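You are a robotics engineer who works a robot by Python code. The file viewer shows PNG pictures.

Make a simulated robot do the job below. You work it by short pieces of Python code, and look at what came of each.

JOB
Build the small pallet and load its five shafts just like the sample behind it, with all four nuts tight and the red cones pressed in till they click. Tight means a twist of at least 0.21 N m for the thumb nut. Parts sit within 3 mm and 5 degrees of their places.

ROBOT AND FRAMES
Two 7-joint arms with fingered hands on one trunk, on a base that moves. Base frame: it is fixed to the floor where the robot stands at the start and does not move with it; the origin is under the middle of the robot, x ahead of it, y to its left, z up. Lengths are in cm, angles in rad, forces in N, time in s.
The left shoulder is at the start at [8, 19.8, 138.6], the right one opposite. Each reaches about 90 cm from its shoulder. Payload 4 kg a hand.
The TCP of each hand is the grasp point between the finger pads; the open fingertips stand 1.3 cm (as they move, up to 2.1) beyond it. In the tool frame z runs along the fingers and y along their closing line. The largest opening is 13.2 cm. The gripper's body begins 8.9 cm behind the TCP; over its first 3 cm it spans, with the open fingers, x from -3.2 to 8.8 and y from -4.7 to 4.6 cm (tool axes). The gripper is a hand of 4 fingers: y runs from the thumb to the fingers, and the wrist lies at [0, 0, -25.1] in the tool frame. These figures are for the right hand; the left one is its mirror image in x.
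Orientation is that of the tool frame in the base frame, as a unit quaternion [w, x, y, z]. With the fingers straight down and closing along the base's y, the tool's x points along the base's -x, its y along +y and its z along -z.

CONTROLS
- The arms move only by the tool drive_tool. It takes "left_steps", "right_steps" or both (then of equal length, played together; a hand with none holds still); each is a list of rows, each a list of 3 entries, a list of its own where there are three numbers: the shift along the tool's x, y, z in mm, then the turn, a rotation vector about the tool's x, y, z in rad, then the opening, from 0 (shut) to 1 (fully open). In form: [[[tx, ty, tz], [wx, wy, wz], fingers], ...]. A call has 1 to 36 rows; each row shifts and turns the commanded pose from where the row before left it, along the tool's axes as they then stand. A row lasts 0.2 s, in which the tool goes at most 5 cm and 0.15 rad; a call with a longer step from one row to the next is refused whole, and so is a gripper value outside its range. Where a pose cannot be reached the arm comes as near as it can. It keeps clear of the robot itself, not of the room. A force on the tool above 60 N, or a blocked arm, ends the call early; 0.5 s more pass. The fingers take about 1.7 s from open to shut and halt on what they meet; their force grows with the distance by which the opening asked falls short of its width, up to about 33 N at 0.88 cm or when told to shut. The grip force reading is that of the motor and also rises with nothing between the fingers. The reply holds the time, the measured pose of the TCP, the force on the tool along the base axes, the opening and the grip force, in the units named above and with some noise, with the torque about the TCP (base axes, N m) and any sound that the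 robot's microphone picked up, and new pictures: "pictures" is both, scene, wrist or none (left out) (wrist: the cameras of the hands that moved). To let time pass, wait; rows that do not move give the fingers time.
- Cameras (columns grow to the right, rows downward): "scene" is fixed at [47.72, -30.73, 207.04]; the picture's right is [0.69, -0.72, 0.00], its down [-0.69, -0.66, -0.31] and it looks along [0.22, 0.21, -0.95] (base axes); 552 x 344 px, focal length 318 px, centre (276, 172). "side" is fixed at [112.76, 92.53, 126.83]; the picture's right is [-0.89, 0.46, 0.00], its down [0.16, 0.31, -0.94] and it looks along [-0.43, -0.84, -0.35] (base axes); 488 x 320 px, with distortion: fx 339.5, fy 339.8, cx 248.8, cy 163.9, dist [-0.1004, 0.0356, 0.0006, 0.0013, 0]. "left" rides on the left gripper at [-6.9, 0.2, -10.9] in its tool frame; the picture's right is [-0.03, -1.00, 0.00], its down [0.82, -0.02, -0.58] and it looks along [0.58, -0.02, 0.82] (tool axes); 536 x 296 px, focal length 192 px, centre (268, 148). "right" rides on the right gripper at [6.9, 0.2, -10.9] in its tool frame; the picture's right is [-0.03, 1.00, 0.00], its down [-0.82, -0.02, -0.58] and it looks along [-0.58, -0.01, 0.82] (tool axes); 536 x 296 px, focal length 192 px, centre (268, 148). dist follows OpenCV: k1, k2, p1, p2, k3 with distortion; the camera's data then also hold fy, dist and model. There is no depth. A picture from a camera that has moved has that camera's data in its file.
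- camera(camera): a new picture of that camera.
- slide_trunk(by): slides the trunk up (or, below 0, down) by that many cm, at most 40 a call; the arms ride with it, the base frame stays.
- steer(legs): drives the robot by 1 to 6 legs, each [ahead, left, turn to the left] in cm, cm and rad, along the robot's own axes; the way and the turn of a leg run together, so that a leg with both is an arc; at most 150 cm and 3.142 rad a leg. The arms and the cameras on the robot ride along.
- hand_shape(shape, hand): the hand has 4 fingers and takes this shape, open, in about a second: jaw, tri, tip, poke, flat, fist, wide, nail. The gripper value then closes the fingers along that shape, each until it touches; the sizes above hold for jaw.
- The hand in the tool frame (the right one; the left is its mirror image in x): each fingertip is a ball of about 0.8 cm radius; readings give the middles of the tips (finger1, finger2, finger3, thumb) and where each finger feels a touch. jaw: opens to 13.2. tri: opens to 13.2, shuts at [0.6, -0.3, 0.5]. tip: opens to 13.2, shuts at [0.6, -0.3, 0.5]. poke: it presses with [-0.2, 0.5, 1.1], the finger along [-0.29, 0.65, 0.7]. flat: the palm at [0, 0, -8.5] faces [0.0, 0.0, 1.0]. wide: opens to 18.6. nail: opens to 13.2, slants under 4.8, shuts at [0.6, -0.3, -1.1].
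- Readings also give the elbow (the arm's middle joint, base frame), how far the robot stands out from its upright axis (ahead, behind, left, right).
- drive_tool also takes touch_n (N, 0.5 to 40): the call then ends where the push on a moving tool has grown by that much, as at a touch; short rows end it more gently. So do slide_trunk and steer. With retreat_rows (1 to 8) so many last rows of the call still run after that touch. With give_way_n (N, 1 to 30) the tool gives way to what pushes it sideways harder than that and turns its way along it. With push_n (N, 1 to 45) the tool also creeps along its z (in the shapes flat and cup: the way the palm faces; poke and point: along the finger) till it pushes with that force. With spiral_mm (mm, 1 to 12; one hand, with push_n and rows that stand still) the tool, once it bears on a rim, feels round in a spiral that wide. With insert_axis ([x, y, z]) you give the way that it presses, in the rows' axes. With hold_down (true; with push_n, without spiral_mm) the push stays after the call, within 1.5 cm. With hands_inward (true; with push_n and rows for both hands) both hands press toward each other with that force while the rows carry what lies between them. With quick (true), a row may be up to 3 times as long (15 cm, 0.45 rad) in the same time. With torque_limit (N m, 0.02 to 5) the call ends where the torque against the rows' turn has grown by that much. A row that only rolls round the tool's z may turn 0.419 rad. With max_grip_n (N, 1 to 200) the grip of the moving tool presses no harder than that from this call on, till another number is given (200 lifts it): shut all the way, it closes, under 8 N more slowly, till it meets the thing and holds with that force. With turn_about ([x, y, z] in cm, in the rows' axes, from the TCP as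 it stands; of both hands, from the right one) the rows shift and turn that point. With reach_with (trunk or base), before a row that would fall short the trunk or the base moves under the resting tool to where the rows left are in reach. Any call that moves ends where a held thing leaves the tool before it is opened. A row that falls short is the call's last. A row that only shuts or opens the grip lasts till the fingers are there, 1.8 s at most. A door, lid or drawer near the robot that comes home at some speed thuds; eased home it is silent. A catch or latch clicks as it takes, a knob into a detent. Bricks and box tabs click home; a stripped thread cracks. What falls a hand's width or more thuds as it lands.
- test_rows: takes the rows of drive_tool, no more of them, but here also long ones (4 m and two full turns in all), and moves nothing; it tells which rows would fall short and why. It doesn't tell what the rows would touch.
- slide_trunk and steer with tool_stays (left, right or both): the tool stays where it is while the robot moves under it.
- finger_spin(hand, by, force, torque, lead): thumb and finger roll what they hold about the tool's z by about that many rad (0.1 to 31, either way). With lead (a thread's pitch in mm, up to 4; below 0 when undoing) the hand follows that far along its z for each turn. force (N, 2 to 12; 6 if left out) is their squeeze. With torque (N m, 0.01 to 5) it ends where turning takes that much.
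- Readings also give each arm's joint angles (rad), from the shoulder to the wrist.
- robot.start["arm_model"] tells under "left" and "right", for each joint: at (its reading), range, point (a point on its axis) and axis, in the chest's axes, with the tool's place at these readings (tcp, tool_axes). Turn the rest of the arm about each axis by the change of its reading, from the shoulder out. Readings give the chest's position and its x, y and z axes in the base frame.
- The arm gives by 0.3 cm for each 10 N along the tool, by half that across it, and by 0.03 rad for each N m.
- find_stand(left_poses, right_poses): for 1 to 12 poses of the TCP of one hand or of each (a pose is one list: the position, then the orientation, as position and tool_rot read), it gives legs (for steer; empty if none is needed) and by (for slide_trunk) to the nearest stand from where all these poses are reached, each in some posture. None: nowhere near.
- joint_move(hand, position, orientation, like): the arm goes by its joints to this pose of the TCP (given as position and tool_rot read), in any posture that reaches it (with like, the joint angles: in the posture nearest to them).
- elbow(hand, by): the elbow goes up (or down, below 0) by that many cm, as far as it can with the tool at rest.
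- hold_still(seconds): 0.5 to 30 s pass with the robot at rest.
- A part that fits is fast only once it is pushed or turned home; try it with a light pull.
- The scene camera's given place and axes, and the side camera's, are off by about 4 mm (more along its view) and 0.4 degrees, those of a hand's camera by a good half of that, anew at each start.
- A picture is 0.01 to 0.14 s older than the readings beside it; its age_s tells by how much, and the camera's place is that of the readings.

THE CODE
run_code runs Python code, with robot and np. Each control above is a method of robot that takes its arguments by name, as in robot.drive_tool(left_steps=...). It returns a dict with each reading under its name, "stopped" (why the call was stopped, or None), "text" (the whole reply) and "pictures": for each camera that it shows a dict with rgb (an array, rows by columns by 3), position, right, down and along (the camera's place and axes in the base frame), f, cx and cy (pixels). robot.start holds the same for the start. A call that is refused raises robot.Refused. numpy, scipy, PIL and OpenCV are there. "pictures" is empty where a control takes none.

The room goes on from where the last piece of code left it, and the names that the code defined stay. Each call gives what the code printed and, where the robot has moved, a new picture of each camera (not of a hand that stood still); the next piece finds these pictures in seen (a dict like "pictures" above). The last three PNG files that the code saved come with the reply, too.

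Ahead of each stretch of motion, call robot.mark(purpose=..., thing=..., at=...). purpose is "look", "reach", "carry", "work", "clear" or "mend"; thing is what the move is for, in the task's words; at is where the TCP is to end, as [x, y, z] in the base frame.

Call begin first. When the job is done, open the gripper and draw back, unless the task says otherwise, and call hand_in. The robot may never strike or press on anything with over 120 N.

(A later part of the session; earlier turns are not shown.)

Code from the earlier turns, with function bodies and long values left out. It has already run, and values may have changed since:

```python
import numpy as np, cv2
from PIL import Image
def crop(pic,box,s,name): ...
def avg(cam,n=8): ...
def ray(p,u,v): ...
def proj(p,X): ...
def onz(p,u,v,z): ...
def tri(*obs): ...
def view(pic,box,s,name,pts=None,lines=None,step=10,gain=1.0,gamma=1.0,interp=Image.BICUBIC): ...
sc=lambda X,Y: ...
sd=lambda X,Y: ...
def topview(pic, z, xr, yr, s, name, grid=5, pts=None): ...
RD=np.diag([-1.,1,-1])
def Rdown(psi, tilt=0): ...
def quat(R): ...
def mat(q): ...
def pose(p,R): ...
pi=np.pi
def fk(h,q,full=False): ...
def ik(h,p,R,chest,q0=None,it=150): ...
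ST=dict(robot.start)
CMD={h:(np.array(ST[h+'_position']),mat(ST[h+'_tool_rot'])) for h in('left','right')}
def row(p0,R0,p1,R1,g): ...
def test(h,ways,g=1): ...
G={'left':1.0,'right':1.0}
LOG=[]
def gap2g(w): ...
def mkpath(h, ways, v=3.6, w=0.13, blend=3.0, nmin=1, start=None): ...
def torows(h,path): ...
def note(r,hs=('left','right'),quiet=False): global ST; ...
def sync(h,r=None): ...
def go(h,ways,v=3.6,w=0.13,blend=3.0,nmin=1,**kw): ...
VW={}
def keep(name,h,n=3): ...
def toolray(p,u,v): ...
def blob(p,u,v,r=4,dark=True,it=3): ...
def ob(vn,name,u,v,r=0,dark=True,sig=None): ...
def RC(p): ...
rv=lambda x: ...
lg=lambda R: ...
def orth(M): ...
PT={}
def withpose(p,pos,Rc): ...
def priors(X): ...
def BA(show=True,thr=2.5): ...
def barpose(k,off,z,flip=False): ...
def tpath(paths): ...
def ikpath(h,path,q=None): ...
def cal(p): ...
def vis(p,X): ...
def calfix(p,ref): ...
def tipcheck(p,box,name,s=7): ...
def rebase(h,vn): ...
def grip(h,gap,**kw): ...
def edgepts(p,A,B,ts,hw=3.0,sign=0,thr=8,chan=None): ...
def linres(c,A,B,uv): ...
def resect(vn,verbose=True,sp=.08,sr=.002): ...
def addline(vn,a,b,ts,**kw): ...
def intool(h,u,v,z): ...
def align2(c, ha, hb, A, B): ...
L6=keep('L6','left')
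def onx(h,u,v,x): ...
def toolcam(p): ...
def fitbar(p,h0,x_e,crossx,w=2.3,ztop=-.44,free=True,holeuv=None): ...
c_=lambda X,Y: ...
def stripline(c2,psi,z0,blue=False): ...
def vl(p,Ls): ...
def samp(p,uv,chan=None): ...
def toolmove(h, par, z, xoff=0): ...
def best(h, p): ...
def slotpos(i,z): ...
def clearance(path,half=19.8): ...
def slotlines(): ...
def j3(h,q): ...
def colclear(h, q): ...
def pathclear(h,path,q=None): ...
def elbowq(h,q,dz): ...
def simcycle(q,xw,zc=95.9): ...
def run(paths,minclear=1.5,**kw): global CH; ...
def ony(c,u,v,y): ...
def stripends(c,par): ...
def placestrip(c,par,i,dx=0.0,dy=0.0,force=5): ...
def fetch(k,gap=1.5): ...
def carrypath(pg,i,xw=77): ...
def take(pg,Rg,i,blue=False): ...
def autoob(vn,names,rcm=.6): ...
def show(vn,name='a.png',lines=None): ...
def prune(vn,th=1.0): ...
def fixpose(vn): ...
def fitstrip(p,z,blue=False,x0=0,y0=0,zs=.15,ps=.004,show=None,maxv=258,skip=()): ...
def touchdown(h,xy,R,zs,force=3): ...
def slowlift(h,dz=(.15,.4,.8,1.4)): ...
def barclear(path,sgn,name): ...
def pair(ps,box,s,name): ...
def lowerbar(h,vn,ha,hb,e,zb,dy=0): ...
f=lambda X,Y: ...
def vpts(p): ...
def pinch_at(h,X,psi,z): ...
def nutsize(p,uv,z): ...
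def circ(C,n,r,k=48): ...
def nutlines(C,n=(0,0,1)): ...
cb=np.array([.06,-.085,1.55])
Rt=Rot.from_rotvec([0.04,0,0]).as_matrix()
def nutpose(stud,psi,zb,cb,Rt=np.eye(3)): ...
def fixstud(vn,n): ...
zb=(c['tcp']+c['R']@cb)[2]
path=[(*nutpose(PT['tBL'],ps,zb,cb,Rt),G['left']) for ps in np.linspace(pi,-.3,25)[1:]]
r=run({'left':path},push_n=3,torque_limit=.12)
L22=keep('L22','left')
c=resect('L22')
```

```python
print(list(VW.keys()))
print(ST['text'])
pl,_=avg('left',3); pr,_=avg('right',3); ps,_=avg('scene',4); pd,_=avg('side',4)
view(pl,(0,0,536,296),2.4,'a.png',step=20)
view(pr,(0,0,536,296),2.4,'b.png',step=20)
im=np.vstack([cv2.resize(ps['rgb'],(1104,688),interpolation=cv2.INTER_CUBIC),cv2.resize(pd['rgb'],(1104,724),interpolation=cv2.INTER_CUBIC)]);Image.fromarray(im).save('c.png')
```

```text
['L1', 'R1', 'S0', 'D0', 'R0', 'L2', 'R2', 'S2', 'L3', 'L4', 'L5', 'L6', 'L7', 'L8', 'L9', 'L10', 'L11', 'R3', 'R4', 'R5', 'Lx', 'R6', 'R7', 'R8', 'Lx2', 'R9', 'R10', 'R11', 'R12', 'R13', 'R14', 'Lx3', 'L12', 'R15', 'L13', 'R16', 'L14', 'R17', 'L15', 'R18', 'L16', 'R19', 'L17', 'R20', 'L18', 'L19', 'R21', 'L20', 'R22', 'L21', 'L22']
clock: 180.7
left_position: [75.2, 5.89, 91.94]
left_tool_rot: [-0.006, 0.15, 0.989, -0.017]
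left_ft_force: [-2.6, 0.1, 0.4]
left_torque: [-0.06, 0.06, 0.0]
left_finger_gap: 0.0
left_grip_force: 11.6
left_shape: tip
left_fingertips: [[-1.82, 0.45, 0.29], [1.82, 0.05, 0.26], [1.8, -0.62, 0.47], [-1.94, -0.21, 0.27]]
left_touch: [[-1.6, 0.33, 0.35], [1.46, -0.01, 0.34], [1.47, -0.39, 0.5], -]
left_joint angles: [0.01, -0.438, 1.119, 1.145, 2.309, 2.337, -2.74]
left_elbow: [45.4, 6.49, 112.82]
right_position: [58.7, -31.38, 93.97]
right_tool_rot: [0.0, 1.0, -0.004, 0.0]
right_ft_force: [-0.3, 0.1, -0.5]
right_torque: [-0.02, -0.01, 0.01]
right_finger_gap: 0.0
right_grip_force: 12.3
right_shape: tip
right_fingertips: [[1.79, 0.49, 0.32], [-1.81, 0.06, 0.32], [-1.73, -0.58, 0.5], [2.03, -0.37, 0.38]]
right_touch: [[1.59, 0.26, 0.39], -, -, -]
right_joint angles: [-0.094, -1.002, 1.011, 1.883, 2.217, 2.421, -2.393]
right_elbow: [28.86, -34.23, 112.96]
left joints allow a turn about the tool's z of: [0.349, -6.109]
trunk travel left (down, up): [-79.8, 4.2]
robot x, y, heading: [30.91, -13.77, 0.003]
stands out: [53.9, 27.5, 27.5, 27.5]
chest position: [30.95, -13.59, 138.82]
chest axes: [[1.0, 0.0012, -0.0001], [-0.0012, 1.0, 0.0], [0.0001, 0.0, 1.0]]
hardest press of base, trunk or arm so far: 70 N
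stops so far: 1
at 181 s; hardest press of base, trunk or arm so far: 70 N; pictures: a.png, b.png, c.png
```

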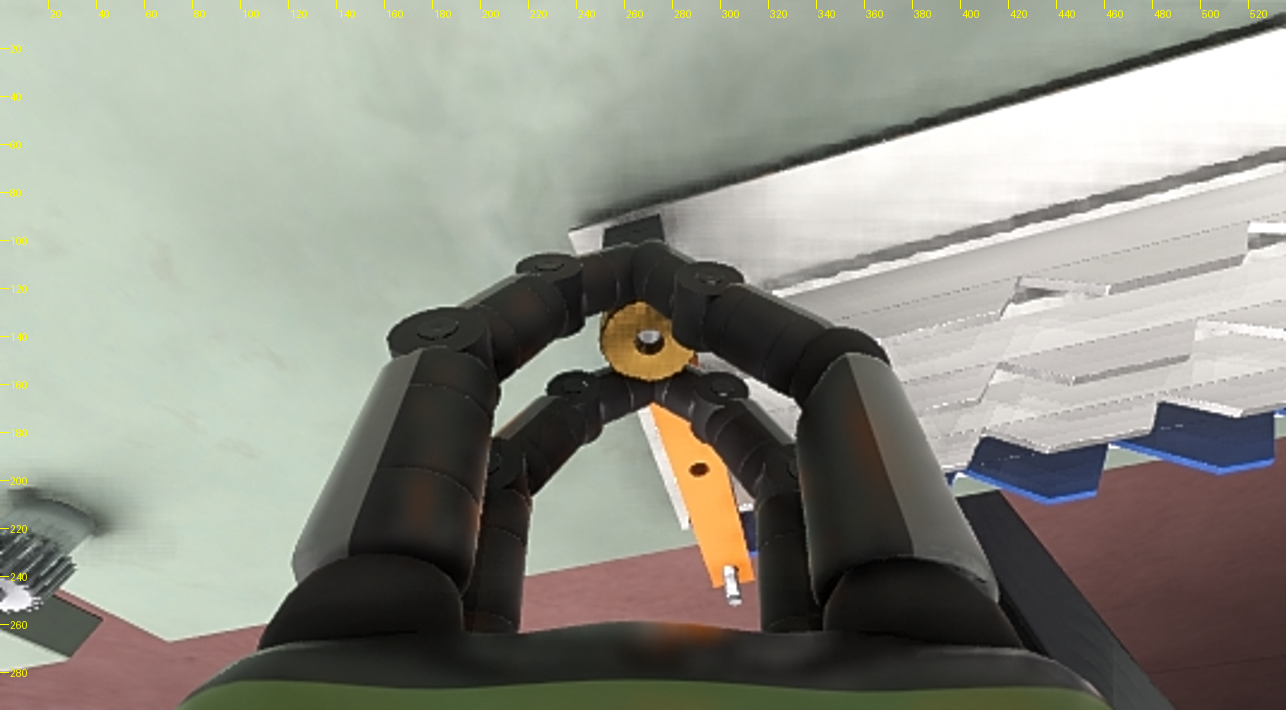

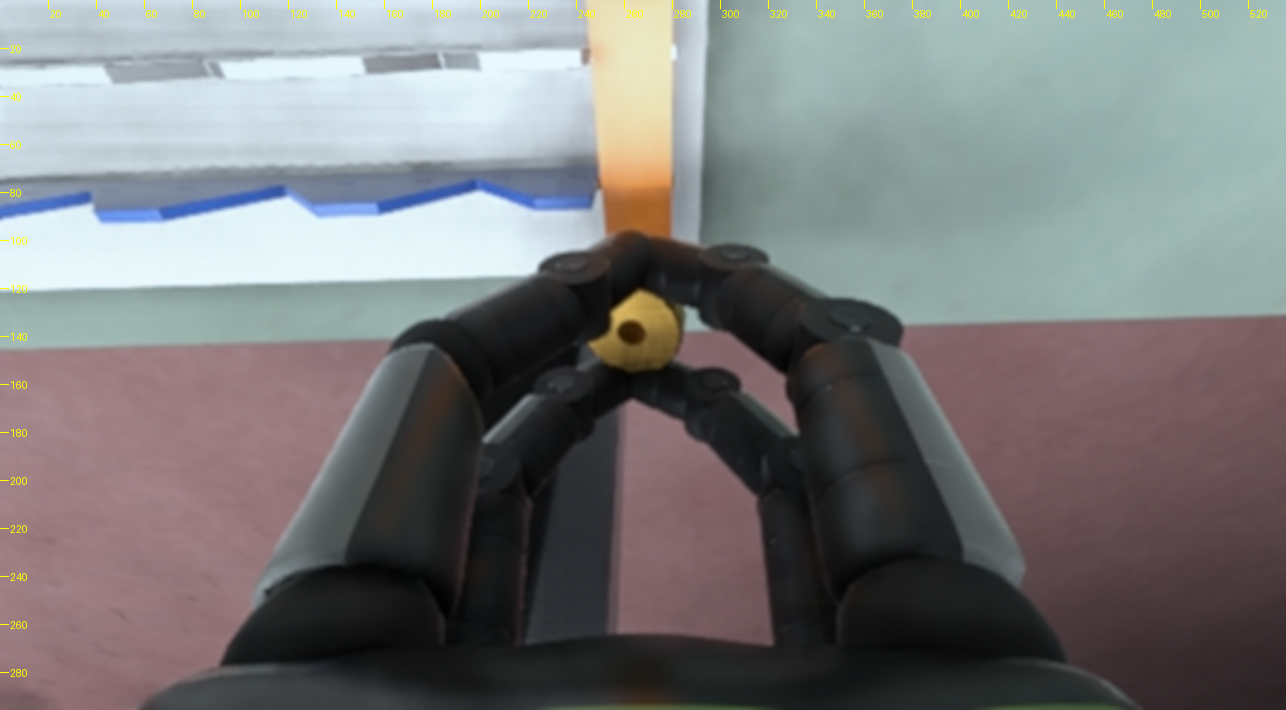

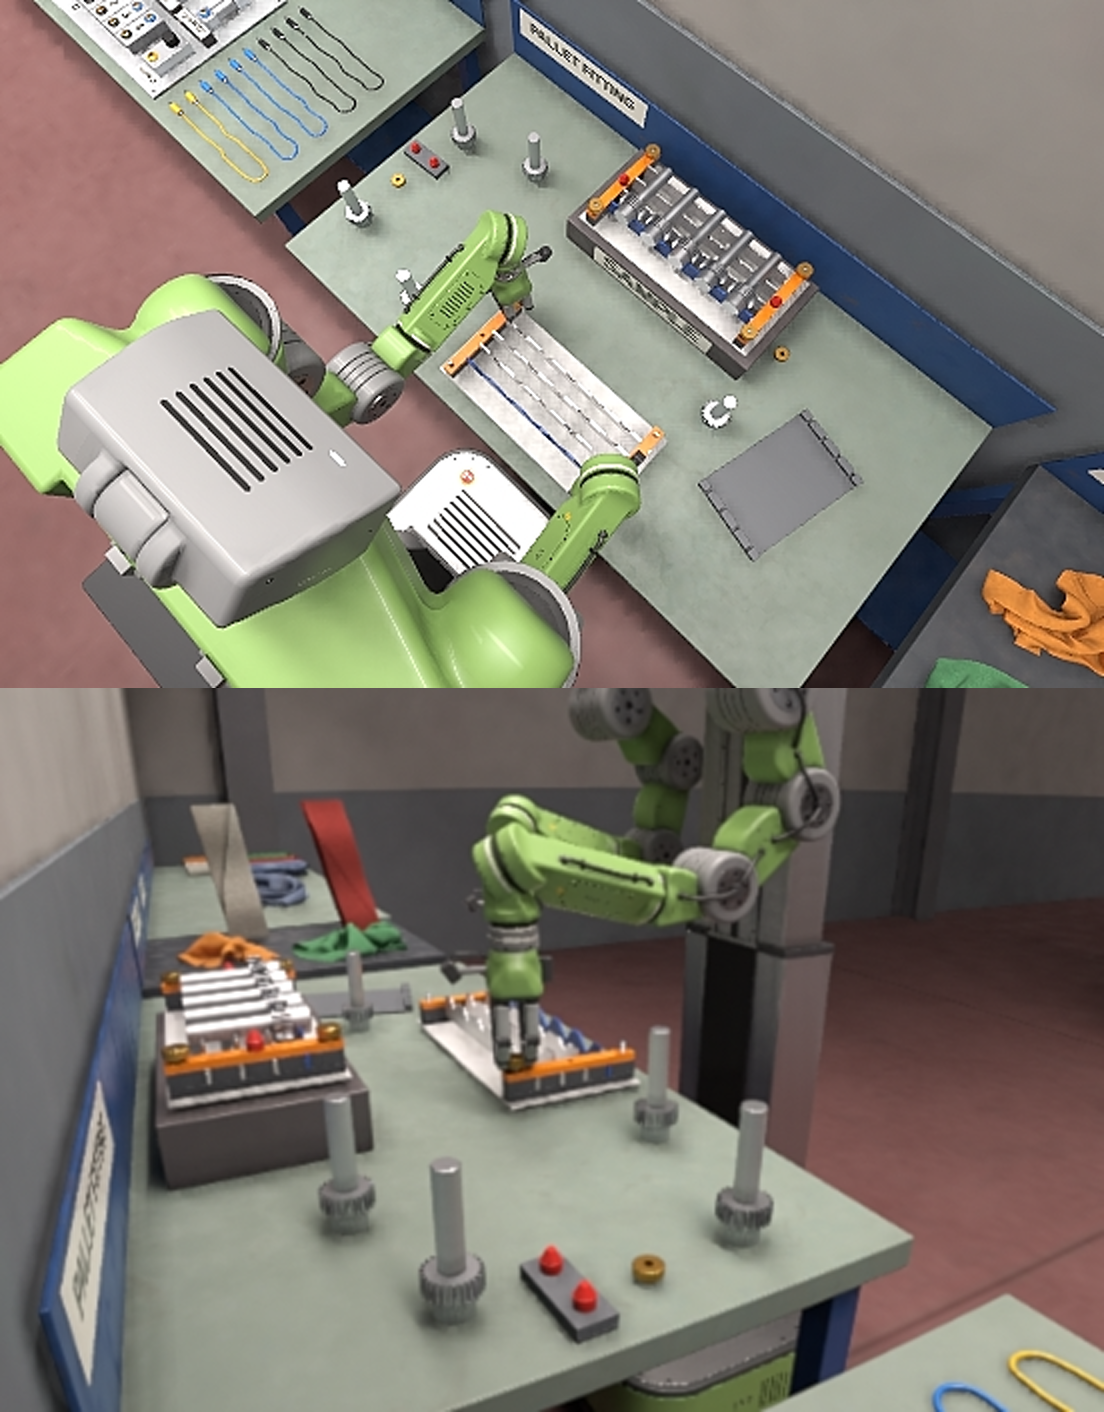

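```python
def psi_of(R): 
    M=R@RD.T; return np.arctan2(M[1,0],M[0,0])
for vn in ['R18','R19','R20','R21','R22','L18','L19','L20','L21','L22']:
    v=VW[vn]; print(vn,v['tcp'],round(psi_of(v['R']),2),v['tips'].tolist())
for r in LOG[-16:]:
    print(r['clock'],r['right_position'],r['right_finger_gap'],r['right_grip_force'],r['right_fingertips'],'|',r['left_position'],r['left_finger_gap'],r['left_grip_force'],r['left_fingertips'])
print(CMD,G)
```

```text
R18 [ 68.47 -31.32  94.78] -3.14 [[1.78, 2.41, 0.43], [-1.75, 2.46, 0.47], [-1.86, -2.3, 0.5], [1.84, -2.28, 0.49]]
R19 [ 80.36 -20.35  90.52] -3.14 [[1.73, 2.91, 0.5], [-1.79, 3.1, 0.63], [-1.74, -3.11, 0.46], [1.83, -3.06, 0.45]]
R20 [ 80.99 -19.99  88.48] -3.14 [[1.8, 1.65, 0.44], [-1.83, 1.43, 0.43], [-1.8, -1.7, 0.42], [1.77, -1.97, 0.41]]
R21 [ 58.81 -31.42  94.  ] 3.13 [[1.79, 0.49, 0.32], [-1.81, 0.06, 0.32], [-1.81, -0.54, 0.47], [1.96, -0.21, 0.33]]
R22 [ 58.79 -31.42  93.99] 3.13 [[1.79, 0.49, 0.32], [-1.81, 0.06, 0.32], [-1.81, -0.54, 0.47], [1.96, -0.21, 0.33]]
L18 [90.17  8.96 86.59] -3.14 [[-1.88, 0.68, 0.48], [1.77, 0.46, 0.43], [1.84, -0.6, 0.34], [-1.85, -0.54, 0.4]]
L19 [75.01  5.74 93.77] -3.14 [[-1.88, 0.68, 0.48], [1.81, 0.16, 0.22], [1.79, -0.53, 0.4], [-1.88, -0.43, 0.38]]
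L20 [75.    5.73 93.76] -3.14 [[-1.88, 0.68, 0.48], [1.81, 0.16, 0.22], [1.79, -0.53, 0.4], [-1.88, -0.43, 0.38]]
L21 [75.15  5.33 93.2 ] 3.14 [[-1.88, 0.68, 0.48], [1.81, 0.16, 0.22], [1.79, -0.53, 0.4], [-1.88, -0.43, 0.38]]
L22 [75.2   5.89 91.94] -0.3 [[-1.82, 0.45, 0.29], [1.82, 0.05, 0.26], [1.8, -0.62, 0.47], [-1.94, -0.21, 0.27]]
150.0 [68.49, -31.45, 90.54] 1.9 20.0 [[1.77, 1.54, 0.51], [-1.74, 1.58, 0.36], [-1.73, -1.61, 0.46], [1.83, -1.6, 0.41]] | [68.8, 5.46, 90.63] 1.64 19.7 [[-1.8, 1.75, 0.49], [1.75, 1.58, 0.51], [1.81, -1.5, 0.45], [-1.79, -1.49, 0.51]]
151.8 [68.66, -31.24, 90.58] 3.28 0.1 [[1.78, 2.41, 0.43], [-1.75, 2.46, 0.47], [-1.86, -2.3, 0.5], [1.84, -2.28, 0.49]] | [68.83, 5.45, 90.6] 3.1 0.0 [[-1.83, 2.41, 0.54], [1.82, 2.39, 0.51], [1.84, -2.46, 0.46], [-1.89, -2.38, 0.6]]
153.5 [68.47, -31.32, 94.78] 3.3 0.1 [[1.78, 2.41, 0.43], [-1.75, 2.46, 0.47], [-1.86, -2.3, 0.5], [1.84, -2.28, 0.49]] | [68.74, 5.59, 94.65] 3.1 0.1 [[-1.83, 2.41, 0.54], [1.82, 2.39, 0.51], [1.84, -2.46, 0.46], [-1.89, -2.38, 0.6]]
154.4 [68.47, -31.32, 94.78] 3.3 0.1 [[1.78, 2.41, 0.43], [-1.75, 2.46, 0.47], [-1.86, -2.3, 0.5], [1.84, -2.28, 0.49]] | [68.74, 5.59, 94.65] 12.36 0.1 [[-1.79, 7.33, 0.49], [1.78, 7.29, 0.59], [1.8, -7.28, 0.49], [-1.87, -7.35, 0.52]]
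155.3 [68.47, -31.31, 94.78] 12.6 0.1 [[1.81, 7.39, 0.59], [-1.82, 7.31, 0.61], [-1.91, -7.32, 0.58], [1.92, -7.32, 0.53]] | [68.73, 5.59, 94.65] 13.1 0.0 [[-1.83, 7.35, 0.54], [1.71, 7.32, 0.45], [1.77, -7.39, 0.52], [-1.87, -7.35, 0.52]]
160.9 [80.36, -20.35, 90.52] 4.61 0.0 [[1.73, 2.91, 0.5], [-1.79, 3.1, 0.63], [-1.74, -3.11, 0.46], [1.83, -3.06, 0.45]] | [90.85, 8.86, 90.79] 4.63 0.0 [[-1.86, 3.13, 0.5], [1.81, 3.07, 0.54], [1.92, -3.16, 0.53], [-1.9, -3.11, 0.48]]
162.0 [80.99, -19.99, 88.48] 2.49 0.1 [[1.8, 1.65, 0.44], [-1.83, 1.43, 0.43], [-1.8, -1.7, 0.42], [1.77, -1.97, 0.41]] | [90.33, 8.9, 88.37] 2.71 1.5 [[-1.79, 2.13, 0.56], [1.81, 2.07, 0.53], [1.75, -2.1, 0.52], [-1.9, -2.05, 0.52]]
163.3 [80.99, -19.99, 88.49] 2.21 0.1 [[1.77, 1.84, 0.48], [-1.77, 1.87, 0.44], [-1.82, -1.97, 0.48], [1.79, -1.88, 0.55]] | [90.26, 9.04, 86.47] 2.26 0.1 [[-1.79, 1.86, 0.51], [1.83, 1.9, 0.52], [1.84, -1.97, 0.43], [-2.0, -1.89, 0.52]]
165.2 [81.0, -19.99, 88.48] 2.21 0.1 [[1.77, 1.84, 0.48], [-1.77, 1.87, 0.44], [-1.82, -1.97, 0.48], [1.79, -1.88, 0.55]] | [90.17, 8.96, 86.59] 0.06 12.6 [[-1.88, 0.68, 0.48], [1.77, 0.46, 0.43], [1.84, -0.6, 0.34], [-1.85, -0.54, 0.4]]
166.1 [81.27, -20.12, 86.58] 2.21 0.0 [[1.77, 1.84, 0.48], [-1.77, 1.87, 0.44], [-1.82, -1.97, 0.48], [1.79, -1.88, 0.55]] | [90.2, 8.96, 86.6] 0.06 11.8 [[-1.88, 0.68, 0.48], [1.77, 0.46, 0.43], [1.84, -0.6, 0.34], [-1.85, -0.54, 0.4]]
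167.4 [81.23, -20.09, 86.53] 0.23 11.5 [[1.83, 0.71, 0.44], [-1.76, 0.92, 0.4], [-1.76, -0.77, 0.42], [1.91, -0.72, 0.51]] | [90.2, 8.96, 86.59] 0.06 12.3 [[-1.88, 0.68, 0.48], [1.77, 0.46, 0.43], [1.84, -0.6, 0.34], [-1.85, -0.54, 0.4]]
171.9 [58.81, -31.42, 94.0] 0.0 12.4 [[1.79, 0.49, 0.32], [-1.81, 0.06, 0.32], [-1.81, -0.54, 0.47], [1.96, -0.21, 0.33]] | [75.01, 5.74, 93.77] 0.03 12.0 [[-1.88, 0.68, 0.48], [1.81, 0.16, 0.22], [1.79, -0.53, 0.4], [-1.88, -0.43, 0.38]]
172.2 [58.79, -31.42, 93.99] 0.0 12.0 [[1.79, 0.49, 0.32], [-1.81, 0.06, 0.32], [-1.81, -0.54, 0.47], [1.96, -0.21, 0.33]] | [75.0, 5.73, 93.76] 0.03 11.7 [[-1.88, 0.68, 0.48], [1.81, 0.16, 0.22], [1.79, -0.53, 0.4], [-1.88, -0.43, 0.38]]
174.8 [58.79, -31.43, 94.02] 0.0 12.1 [[1.79, 0.49, 0.32], [-1.81, 0.06, 0.32], [-1.73, -0.58, 0.5], [2.03, -0.37, 0.38]] | [75.15, 5.33, 93.2] 0.03 12.1 [[-1.88, 0.68, 0.48], [1.81, 0.16, 0.22], [1.79, -0.53, 0.4], [-1.88, -0.43, 0.38]]
175.4 [58.79, -31.42, 94.03] 0.0 12.1 [[1.79, 0.49, 0.32], [-1.81, 0.06, 0.32], [-1.73, -0.58, 0.5], [2.03, -0.37, 0.38]] | [75.2, 5.45, 93.09] 0.03 11.8 [[-1.88, 0.68, 0.48], [1.81, 0.16, 0.22], [1.79, -0.53, 0.4], [-1.88, -0.43, 0.38]]
180.7 [58.7, -31.38, 93.97] 0.0 12.3 [[1.79, 0.49, 0.32], [-1.81, 0.06, 0.32], [-1.73, -0.58, 0.5], [2.03, -0.37, 0.38]] | [75.2, 5.89, 91.94] 0.0 11.6 [[-1.82, 0.45, 0.29], [1.82, 0.05, 0.26], [1.8, -0.62, 0.47], [-1.94, -0.21, 0.27]]
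{'left': (array([75.29,  5.79, 93.1 ]), array([[-0.96,  0.3 , -0.01],
       [ 0.3 ,  0.95, -0.04],
       [ 0.  , -0.04, -1.  ]])), 'right': (array([ 58.54, -31.42,  93.8 ]), array([[ 1., -0.,  0.],
       [-0., -1.,  0.],
       [ 0.,  0., -1.]]))} {'left': 0.015151515151515154, 'right': 0.015151515151515154}
at 181 s; hardest press of base, trunk or arm so far: 70 N; pictures: none, as the robot has not moved
```

```python
robot.mark(purpose='mend',thing='thumb nut (tilted in the grip)',at=[80.5,-26,86.7])
Rr=Rdown(np.pi)
r=go('right',[((60,-31,95.0),Rr),((80.5,-26,95.0),Rr),((80.5,-26,87.7),Rr)],v=3.0,blend=2.0,pics=None)
r=touchdown('right',(80.5,-26),Rr,[87.45,87.2,87.0,86.85,86.7],2.5)
print(r['right_fingertips'],r.get('right_touch'))
p=keep('R23','right'); view(p,(168,70,368,200),6,'a.png')
```

```text
right t 183.5 p [ 80.72 -26.08  87.87] dcmd [ 0.22 -0.08  0.17] drot(mrad) [ 0.  0. -8.] F [-0.6, 0.0, -0.9] T [0.02, -0.01, 0.02] gap 0.0 grip 11.7
{'left_touch': [[-1.56, 0.31, 0.37], [1.61, -0.13, 0.32], [1.62, -0.24, 0.43], None], 'right_touch': [[1.67, 0.31, 0.44], None, None, None], "right joints allow a turn about the tool's z of": [5.236, -0.873], 'hardest press of base, trunk or arm so far': '70 N', 'stops so far': 1}
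right t 184.8 p [ 80.66 -26.21  86.99] dcmd [ 0.16 -0.21  0.29] drot(mrad) [ 0.  0. -8.] F [-0.4, -1.3, -2.1] T [-0.02, 0.0, -0.01] gap 0.0 grip 11.9
{'left_touch': [[-1.63, 0.35, 0.39], [1.59, -0.12, 0.32], [1.72, -0.25, 0.38], None], 'right_touch': [[1.59, 0.18, 0.39], None, None, None], "right joints allow a turn about the tool's z of": [5.236, -0.873], 'hardest press of base, trunk or arm so far': '70 N', 'stops so far': 1}
[[1.79, 0.49, 0.32], [-1.81, 0.06, 0.32], [-1.73, -0.58, 0.5], [2.03, -0.37, 0.38]] [[1.59, 0.18, 0.39], None, None, None]
R23 cam in tool [  6.78   0.28 -10.88] [[-0.0249, 0.9997, 0.0016], [-0.8153, -0.0195, -0.5787], [-0.5785, -0.0157, 0.8155]]
at 185 s; hardest press of base, trunk or arm so far: 70 N; pictures: scene, right, side, a.png
```

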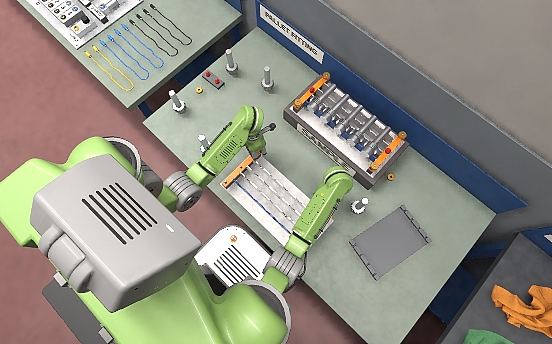

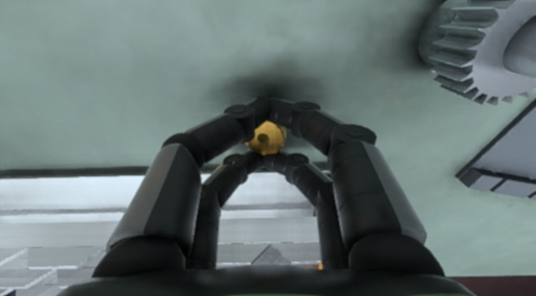

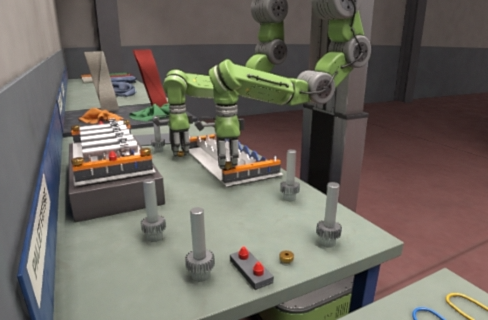

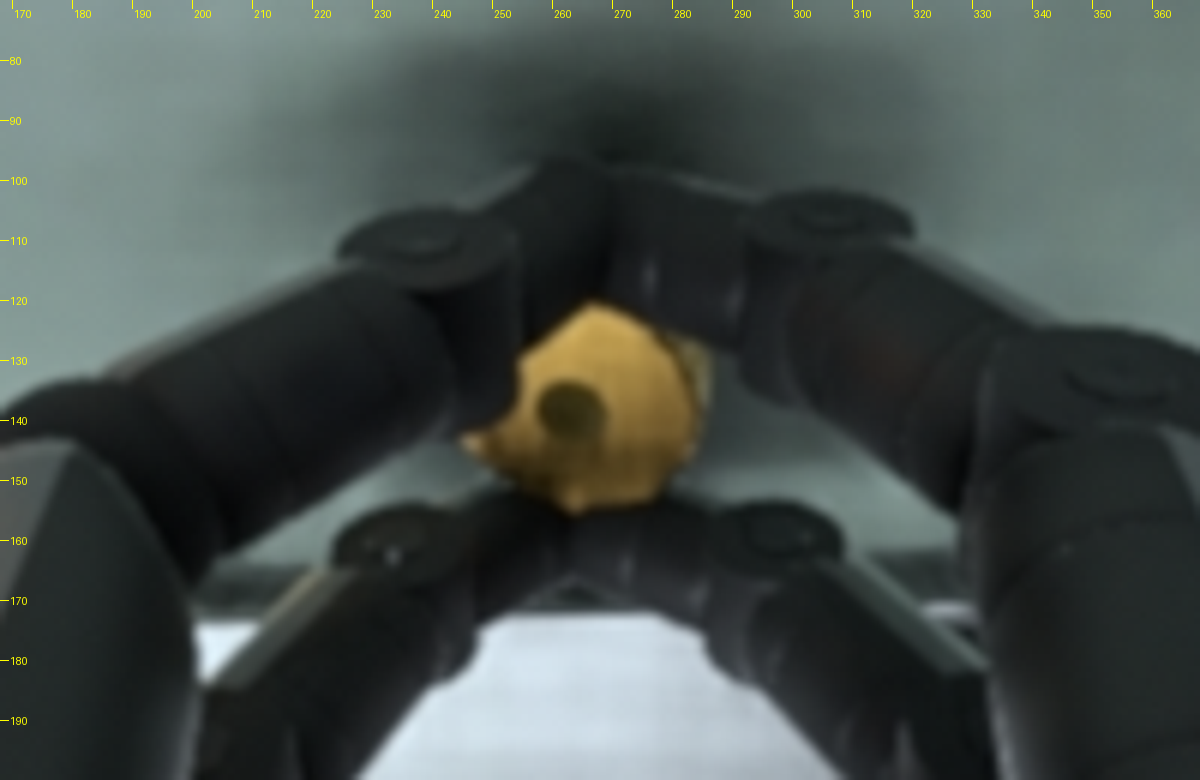

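```python
r=run({'right':[(np.array([80.5,-26,86.62]),Rr,G['right']),(np.array([80.5,-26,86.62]),Rr,gap2g(2.3)),(np.array([80.5,-26,86.45]),Rr,gap2g(2.3))]},check=False,pics=None,touch_n=6)
print(r['right_fingertips'],r.get('right_touch'))
p=keep('R24','right'); c=cal(p)
view(c,(168,70,368,200),6,'a.png',lines=nutlines(np.r_[p['tcp'][:2],85.0]))
```

```text
right t 186.5 p [ 80.59 -26.24  86.62] dcmd [ 0.09 -0.24  0.17] drot(mrad) [ 0.  0. -8.] F [0.5, -0.8, 1.3] T [-0.07, 0.01, 0.01] gap 2.5 grip 0.0
{'left_touch': [[-1.61, 0.36, 0.35], [1.61, -0.14, 0.34], [1.6, -0.33, 0.45], None], 'right_touch': [[1.27, 2.17, 0.54], [-1.33, 2.3, 0.61], None, None], "right joints allow a turn about the tool's z of": [5.236, -0.873], 'hardest press of base, trunk or arm so far': '70 N', 'stops so far': 1}
[[1.74, 2.18, 0.5], [-1.79, 2.5, 0.61], [-1.77, -2.04, 0.45], [1.91, -1.99, 0.56]] [[1.27, 2.17, 0.54], [-1.33, 2.3, 0.61], None, None]
R24 cam in tool [  6.9    0.02 -11.04] [[-0.0228, 0.9997, -0.0023], [-0.8169, -0.02, -0.5766], [-0.5765, -0.0113, 0.8171]]
at 187 s; hardest press of base, trunk or arm so far: 70 N; pictures: scene, right, side, a.png
```

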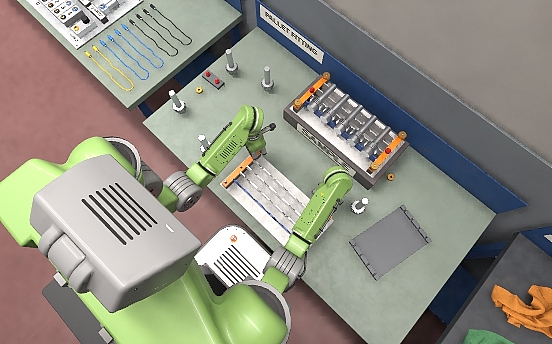

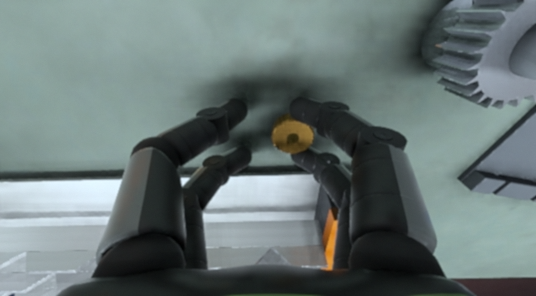

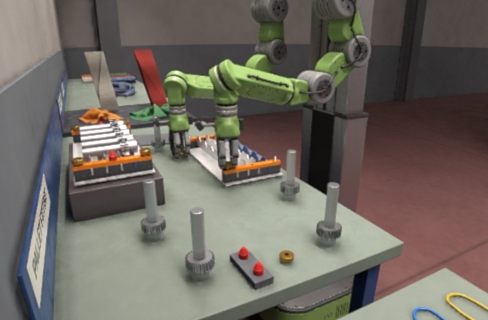

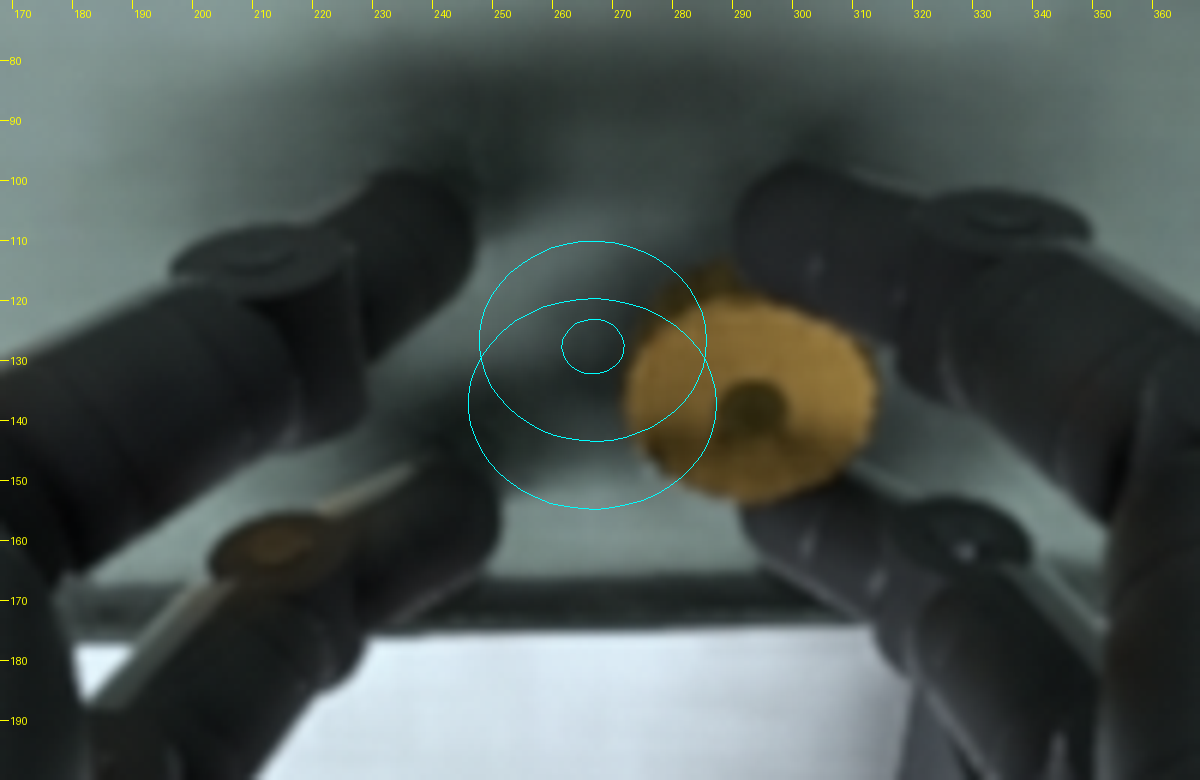

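```python
r=robot.hold_still(seconds=1.5); note(r,['right'])
print(r['right_fingertips'],r.get('right_touch'))
p=keep('R25','right',6); c=cal(p)
print(intool('right',293.5,138.5,0.17))
view(c,(218,90,348,180),9,'a.png',gamma=0.6)
```

```text
right t 189.7 p [ 80.59 -26.27  86.59] dcmd [ 0.09 -0.27  0.14] drot(mrad) [ 0.  0. -8.] F [0.7, 0.4, 0.3] T [-0.01, -0.06, 0.02] gap 2.31 grip 0.1
{'left_mean force': [-3.33, 0.55, 2.04], 'left_touch': [[-1.53, 0.38, 0.34], [1.55, -0.11, 0.25], [1.59, -0.31, 0.44], None], 'right_mean force': [0.17, 0.01, 0.09], 'right_touch': [[1.31, 1.67, 0.45], [-1.28, 1.91, 0.48], None, None], 'hardest press of base, trunk or arm so far': '70 N', 'stops so far': 1}
[[1.81, 1.83, 0.6], [-1.74, 2.11, 0.59], [-1.77, -2.04, 0.45], [1.91, -1.99, 0.56]] [[1.31, 1.67, 0.45], [-1.28, 1.91, 0.48], None, None]
R25 cam in tool [  6.9    0.04 -11.04] [[-0.0225, 0.9997, -0.0014], [-0.8167, -0.0192, -0.5769], [-0.5768, -0.0119, 0.8169]]
[-0.06  1.8   0.17]
at 190 s; hardest press of base, trunk or arm so far: 70 N; pictures: scene, side, a.png
```

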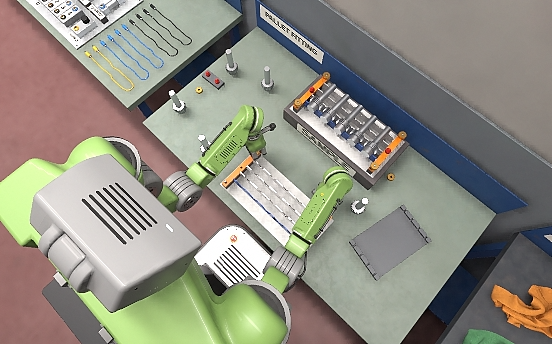

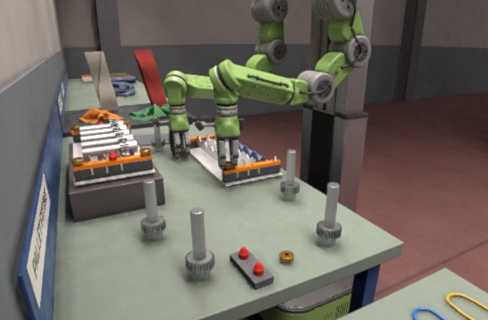

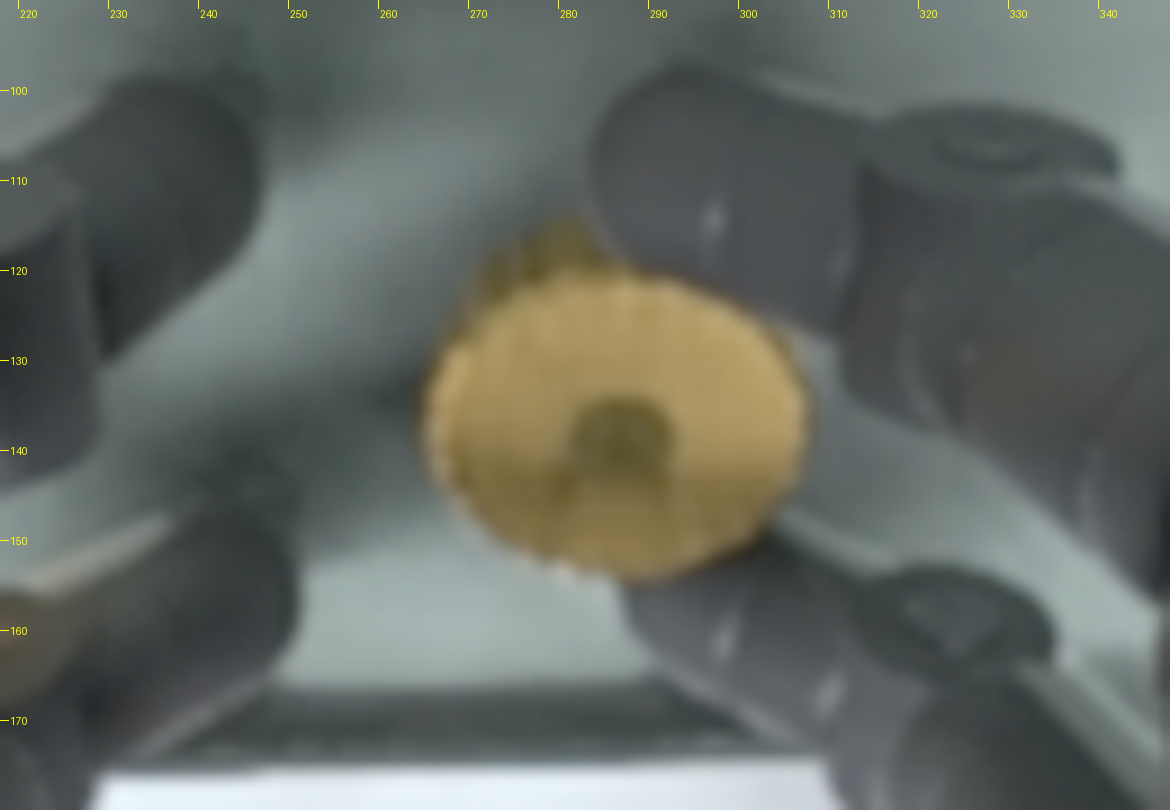

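```python
robot.mark(purpose='mend',thing='thumb nut (grip it level)',at=[80.5,-26,86.6])
r=grip('right',0,max_grip_n=4)
print(r['right_fingertips'],r.get('right_touch'))
p=keep('R26','right',6); c=cal(p)
view(c,(203,90,333,180),9,'a.png',gamma=0.6,lines=nutlines(np.r_[p['tcp'][:2],85.0]))
```

```text
right t 191.2 p [ 80.57 -26.28  86.57] dcmd [ 0.07 -0.28  0.12] drot(mrad) [ 0.  0. -8.] F [0.5, -0.3, -0.1] T [0.02, 0.01, 0.01] gap 0.0 grip 3.6
{'left_mean force': [-3.26, 0.79, 2.0], 'left_touch': [[-1.62, 0.34, 0.35], [1.63, -0.08, 0.24], [1.6, -0.32, 0.42], None], 'right_mean force': [-0.11, -0.37, 0.7], 'right_touch': [[1.34, 0.49, 0.5], [-1.38, 0.58, 0.53], [-1.36, -0.51, 0.5], [1.3, -0.21, 0.5]], "right joints allow a turn about the tool's z of": [5.236, -0.873], 'hardest press of base, trunk or arm so far': '70 N', 'stops so far': 1}
[[1.77, 0.52, 0.41], [-1.84, 0.85, 0.48], [-1.73, -0.77, 0.52], [1.87, -0.45, 0.51]] [[1.34, 0.49, 0.5], [-1.38, 0.58, 0.53], [-1.36, -0.51, 0.5], [1.3, -0.21, 0.5]]
R26 cam in tool [  6.96  -0.01 -10.92] [[-0.0233, 0.9997, 0.0021], [-0.816, -0.0178, -0.5779], [-0.5777, -0.0152, 0.8161]]
at 191 s; hardest press of base, trunk or arm so far: 70 N; pictures: scene, right, side, a.png
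```

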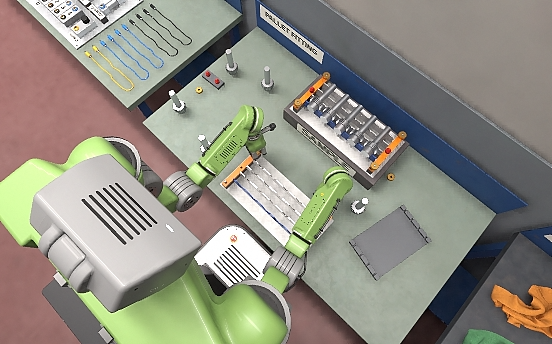

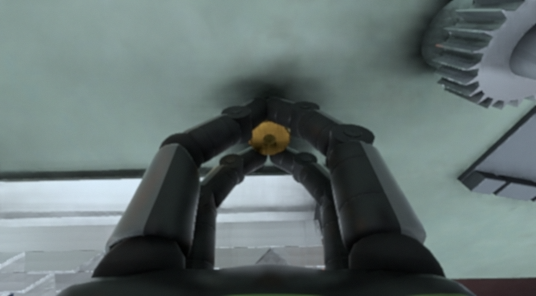

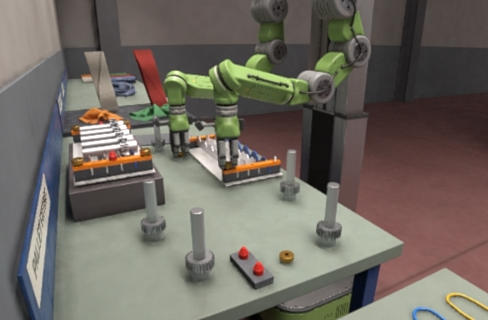

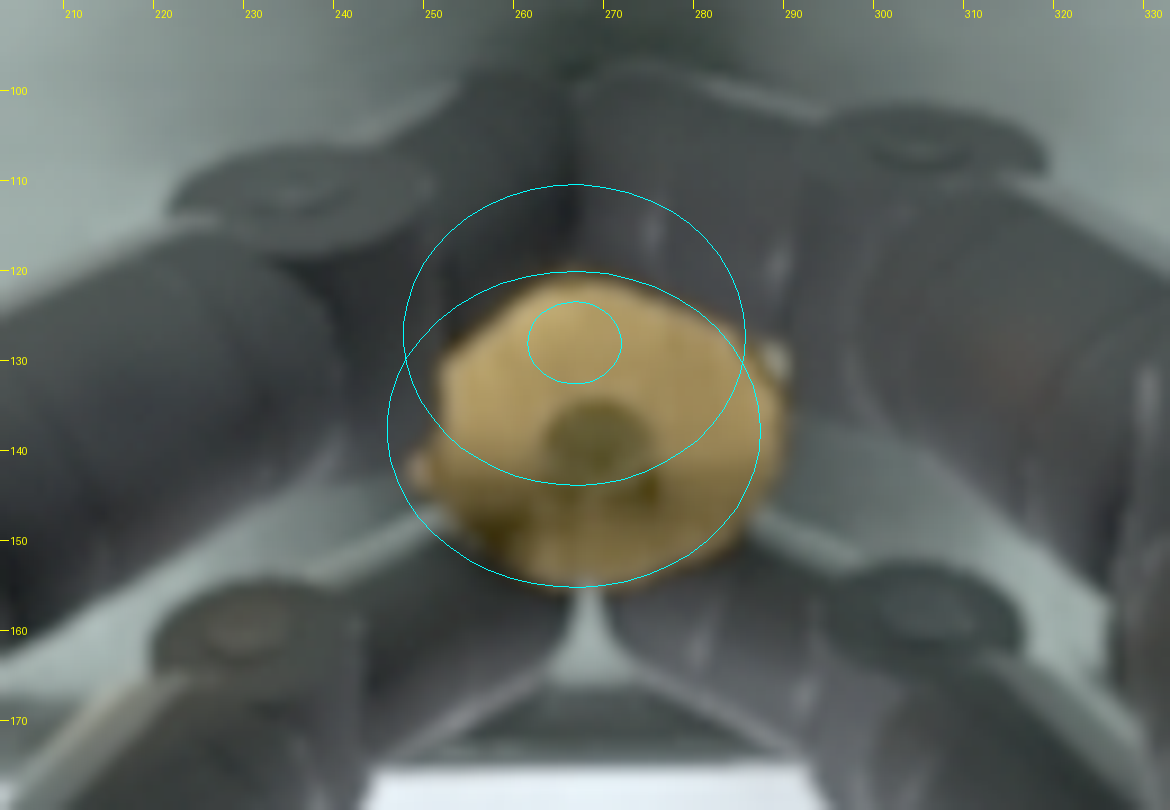

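```python
cbR=intool('right',269.3,138.7,0.12); cbR[2]=1.57; print(cbR)
robot.mark(purpose='carry',thing='thumb nut to the front right stud',at=[58.54,-31.42,93.7])
pt,Rt_=nutpose(PT['tFR'],np.pi,92.05,cbR); print(pt)
pt=pt+np.array([-0.22,0,-0.18])
p0=CMD['right'][0]
path=slowlift('right')
path+=mkpath('right',[((80.3,-26,95.0),Rr),((pt[0]+1,pt[1],95.0),Rr),(pt,Rr)],v=3.0,blend=2.0,start=(path[-1][0],Rr))
print(min(p[2] for p,_,_ in path if p[0]<77.5))
r=run({'right':path},pics=None)
print(r['right_fingertips'],r.get('right_touch'))
p=keep('R27','right',5); c,s=fixstud('R27','tFR')
view(c,(203,90,333,180),9,'a.png',gamma=0.6,lines=nutlines(c['tcp']+c['R']@cbR),pts=[PT['tFR']]); show('R27','b.png')
```

```text
[0.   0.17 1.57]
[ 58.54 -31.25  93.62]
93.43999999999998
right t 194.9 p [ 58.43 -31.29  93.67] dcmd [ 0.11 -0.04  0.23] drot(mrad) [ 2. -2. -8.] F [-1.0, 0.4, -1.0] T [0.01, 0.02, -0.01] gap 0.0 grip 4.4
{'left_touch': [[-1.61, 0.32, 0.4], [1.58, -0.08, 0.31], [1.68, -0.31, 0.44], None], 'right_touch': [[1.49, 0.38, 0.47], [-1.27, 0.66, 0.44], [-1.42, -0.35, 0.51], None], "right joints allow a turn about the tool's z of": [5.76, -0.698], 'hardest press of base, trunk or arm so far': '70 N', 'stops so far': 1}
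[[1.77, 0.52, 0.41], [-1.84, 0.85, 0.48], [-1.73, -0.77, 0.52], [1.93, -0.41, 0.48]] [[1.49, 0.38, 0.47], [-1.27, 0.66, 0.44], [-1.42, -0.35, 0.51], None]
R27 cam in tool [  6.93   0.14 -10.99] [[-0.0227, 0.9997, -0.0012], [-0.8165, -0.0192, -0.577], [-0.5768, -0.0122, 0.8168]]
R27 tcp [ 58.48 -31.26  93.68] fit-read [0.05 0.03 0.01] [-0.8 -1.1  0.6] fit-cmd [ 0.16 -0.01  0.24] [ 1.2 -3.1 -7.4]
  res [] [('pFRpBR', [0.1, 0.4, -0.2, -0.1, -0.1, 0.1]), ('pFRpFL', [-0.0, -0.2, 0.2, -0.1, -0.1, 0.0, -0.2, 0.2])]
stud in tool [0.06 0.16 2.15]
at 195 s; hardest press of base, trunk or arm so far: 70 N; pictures: scene, right, side, a.png, b.png
```

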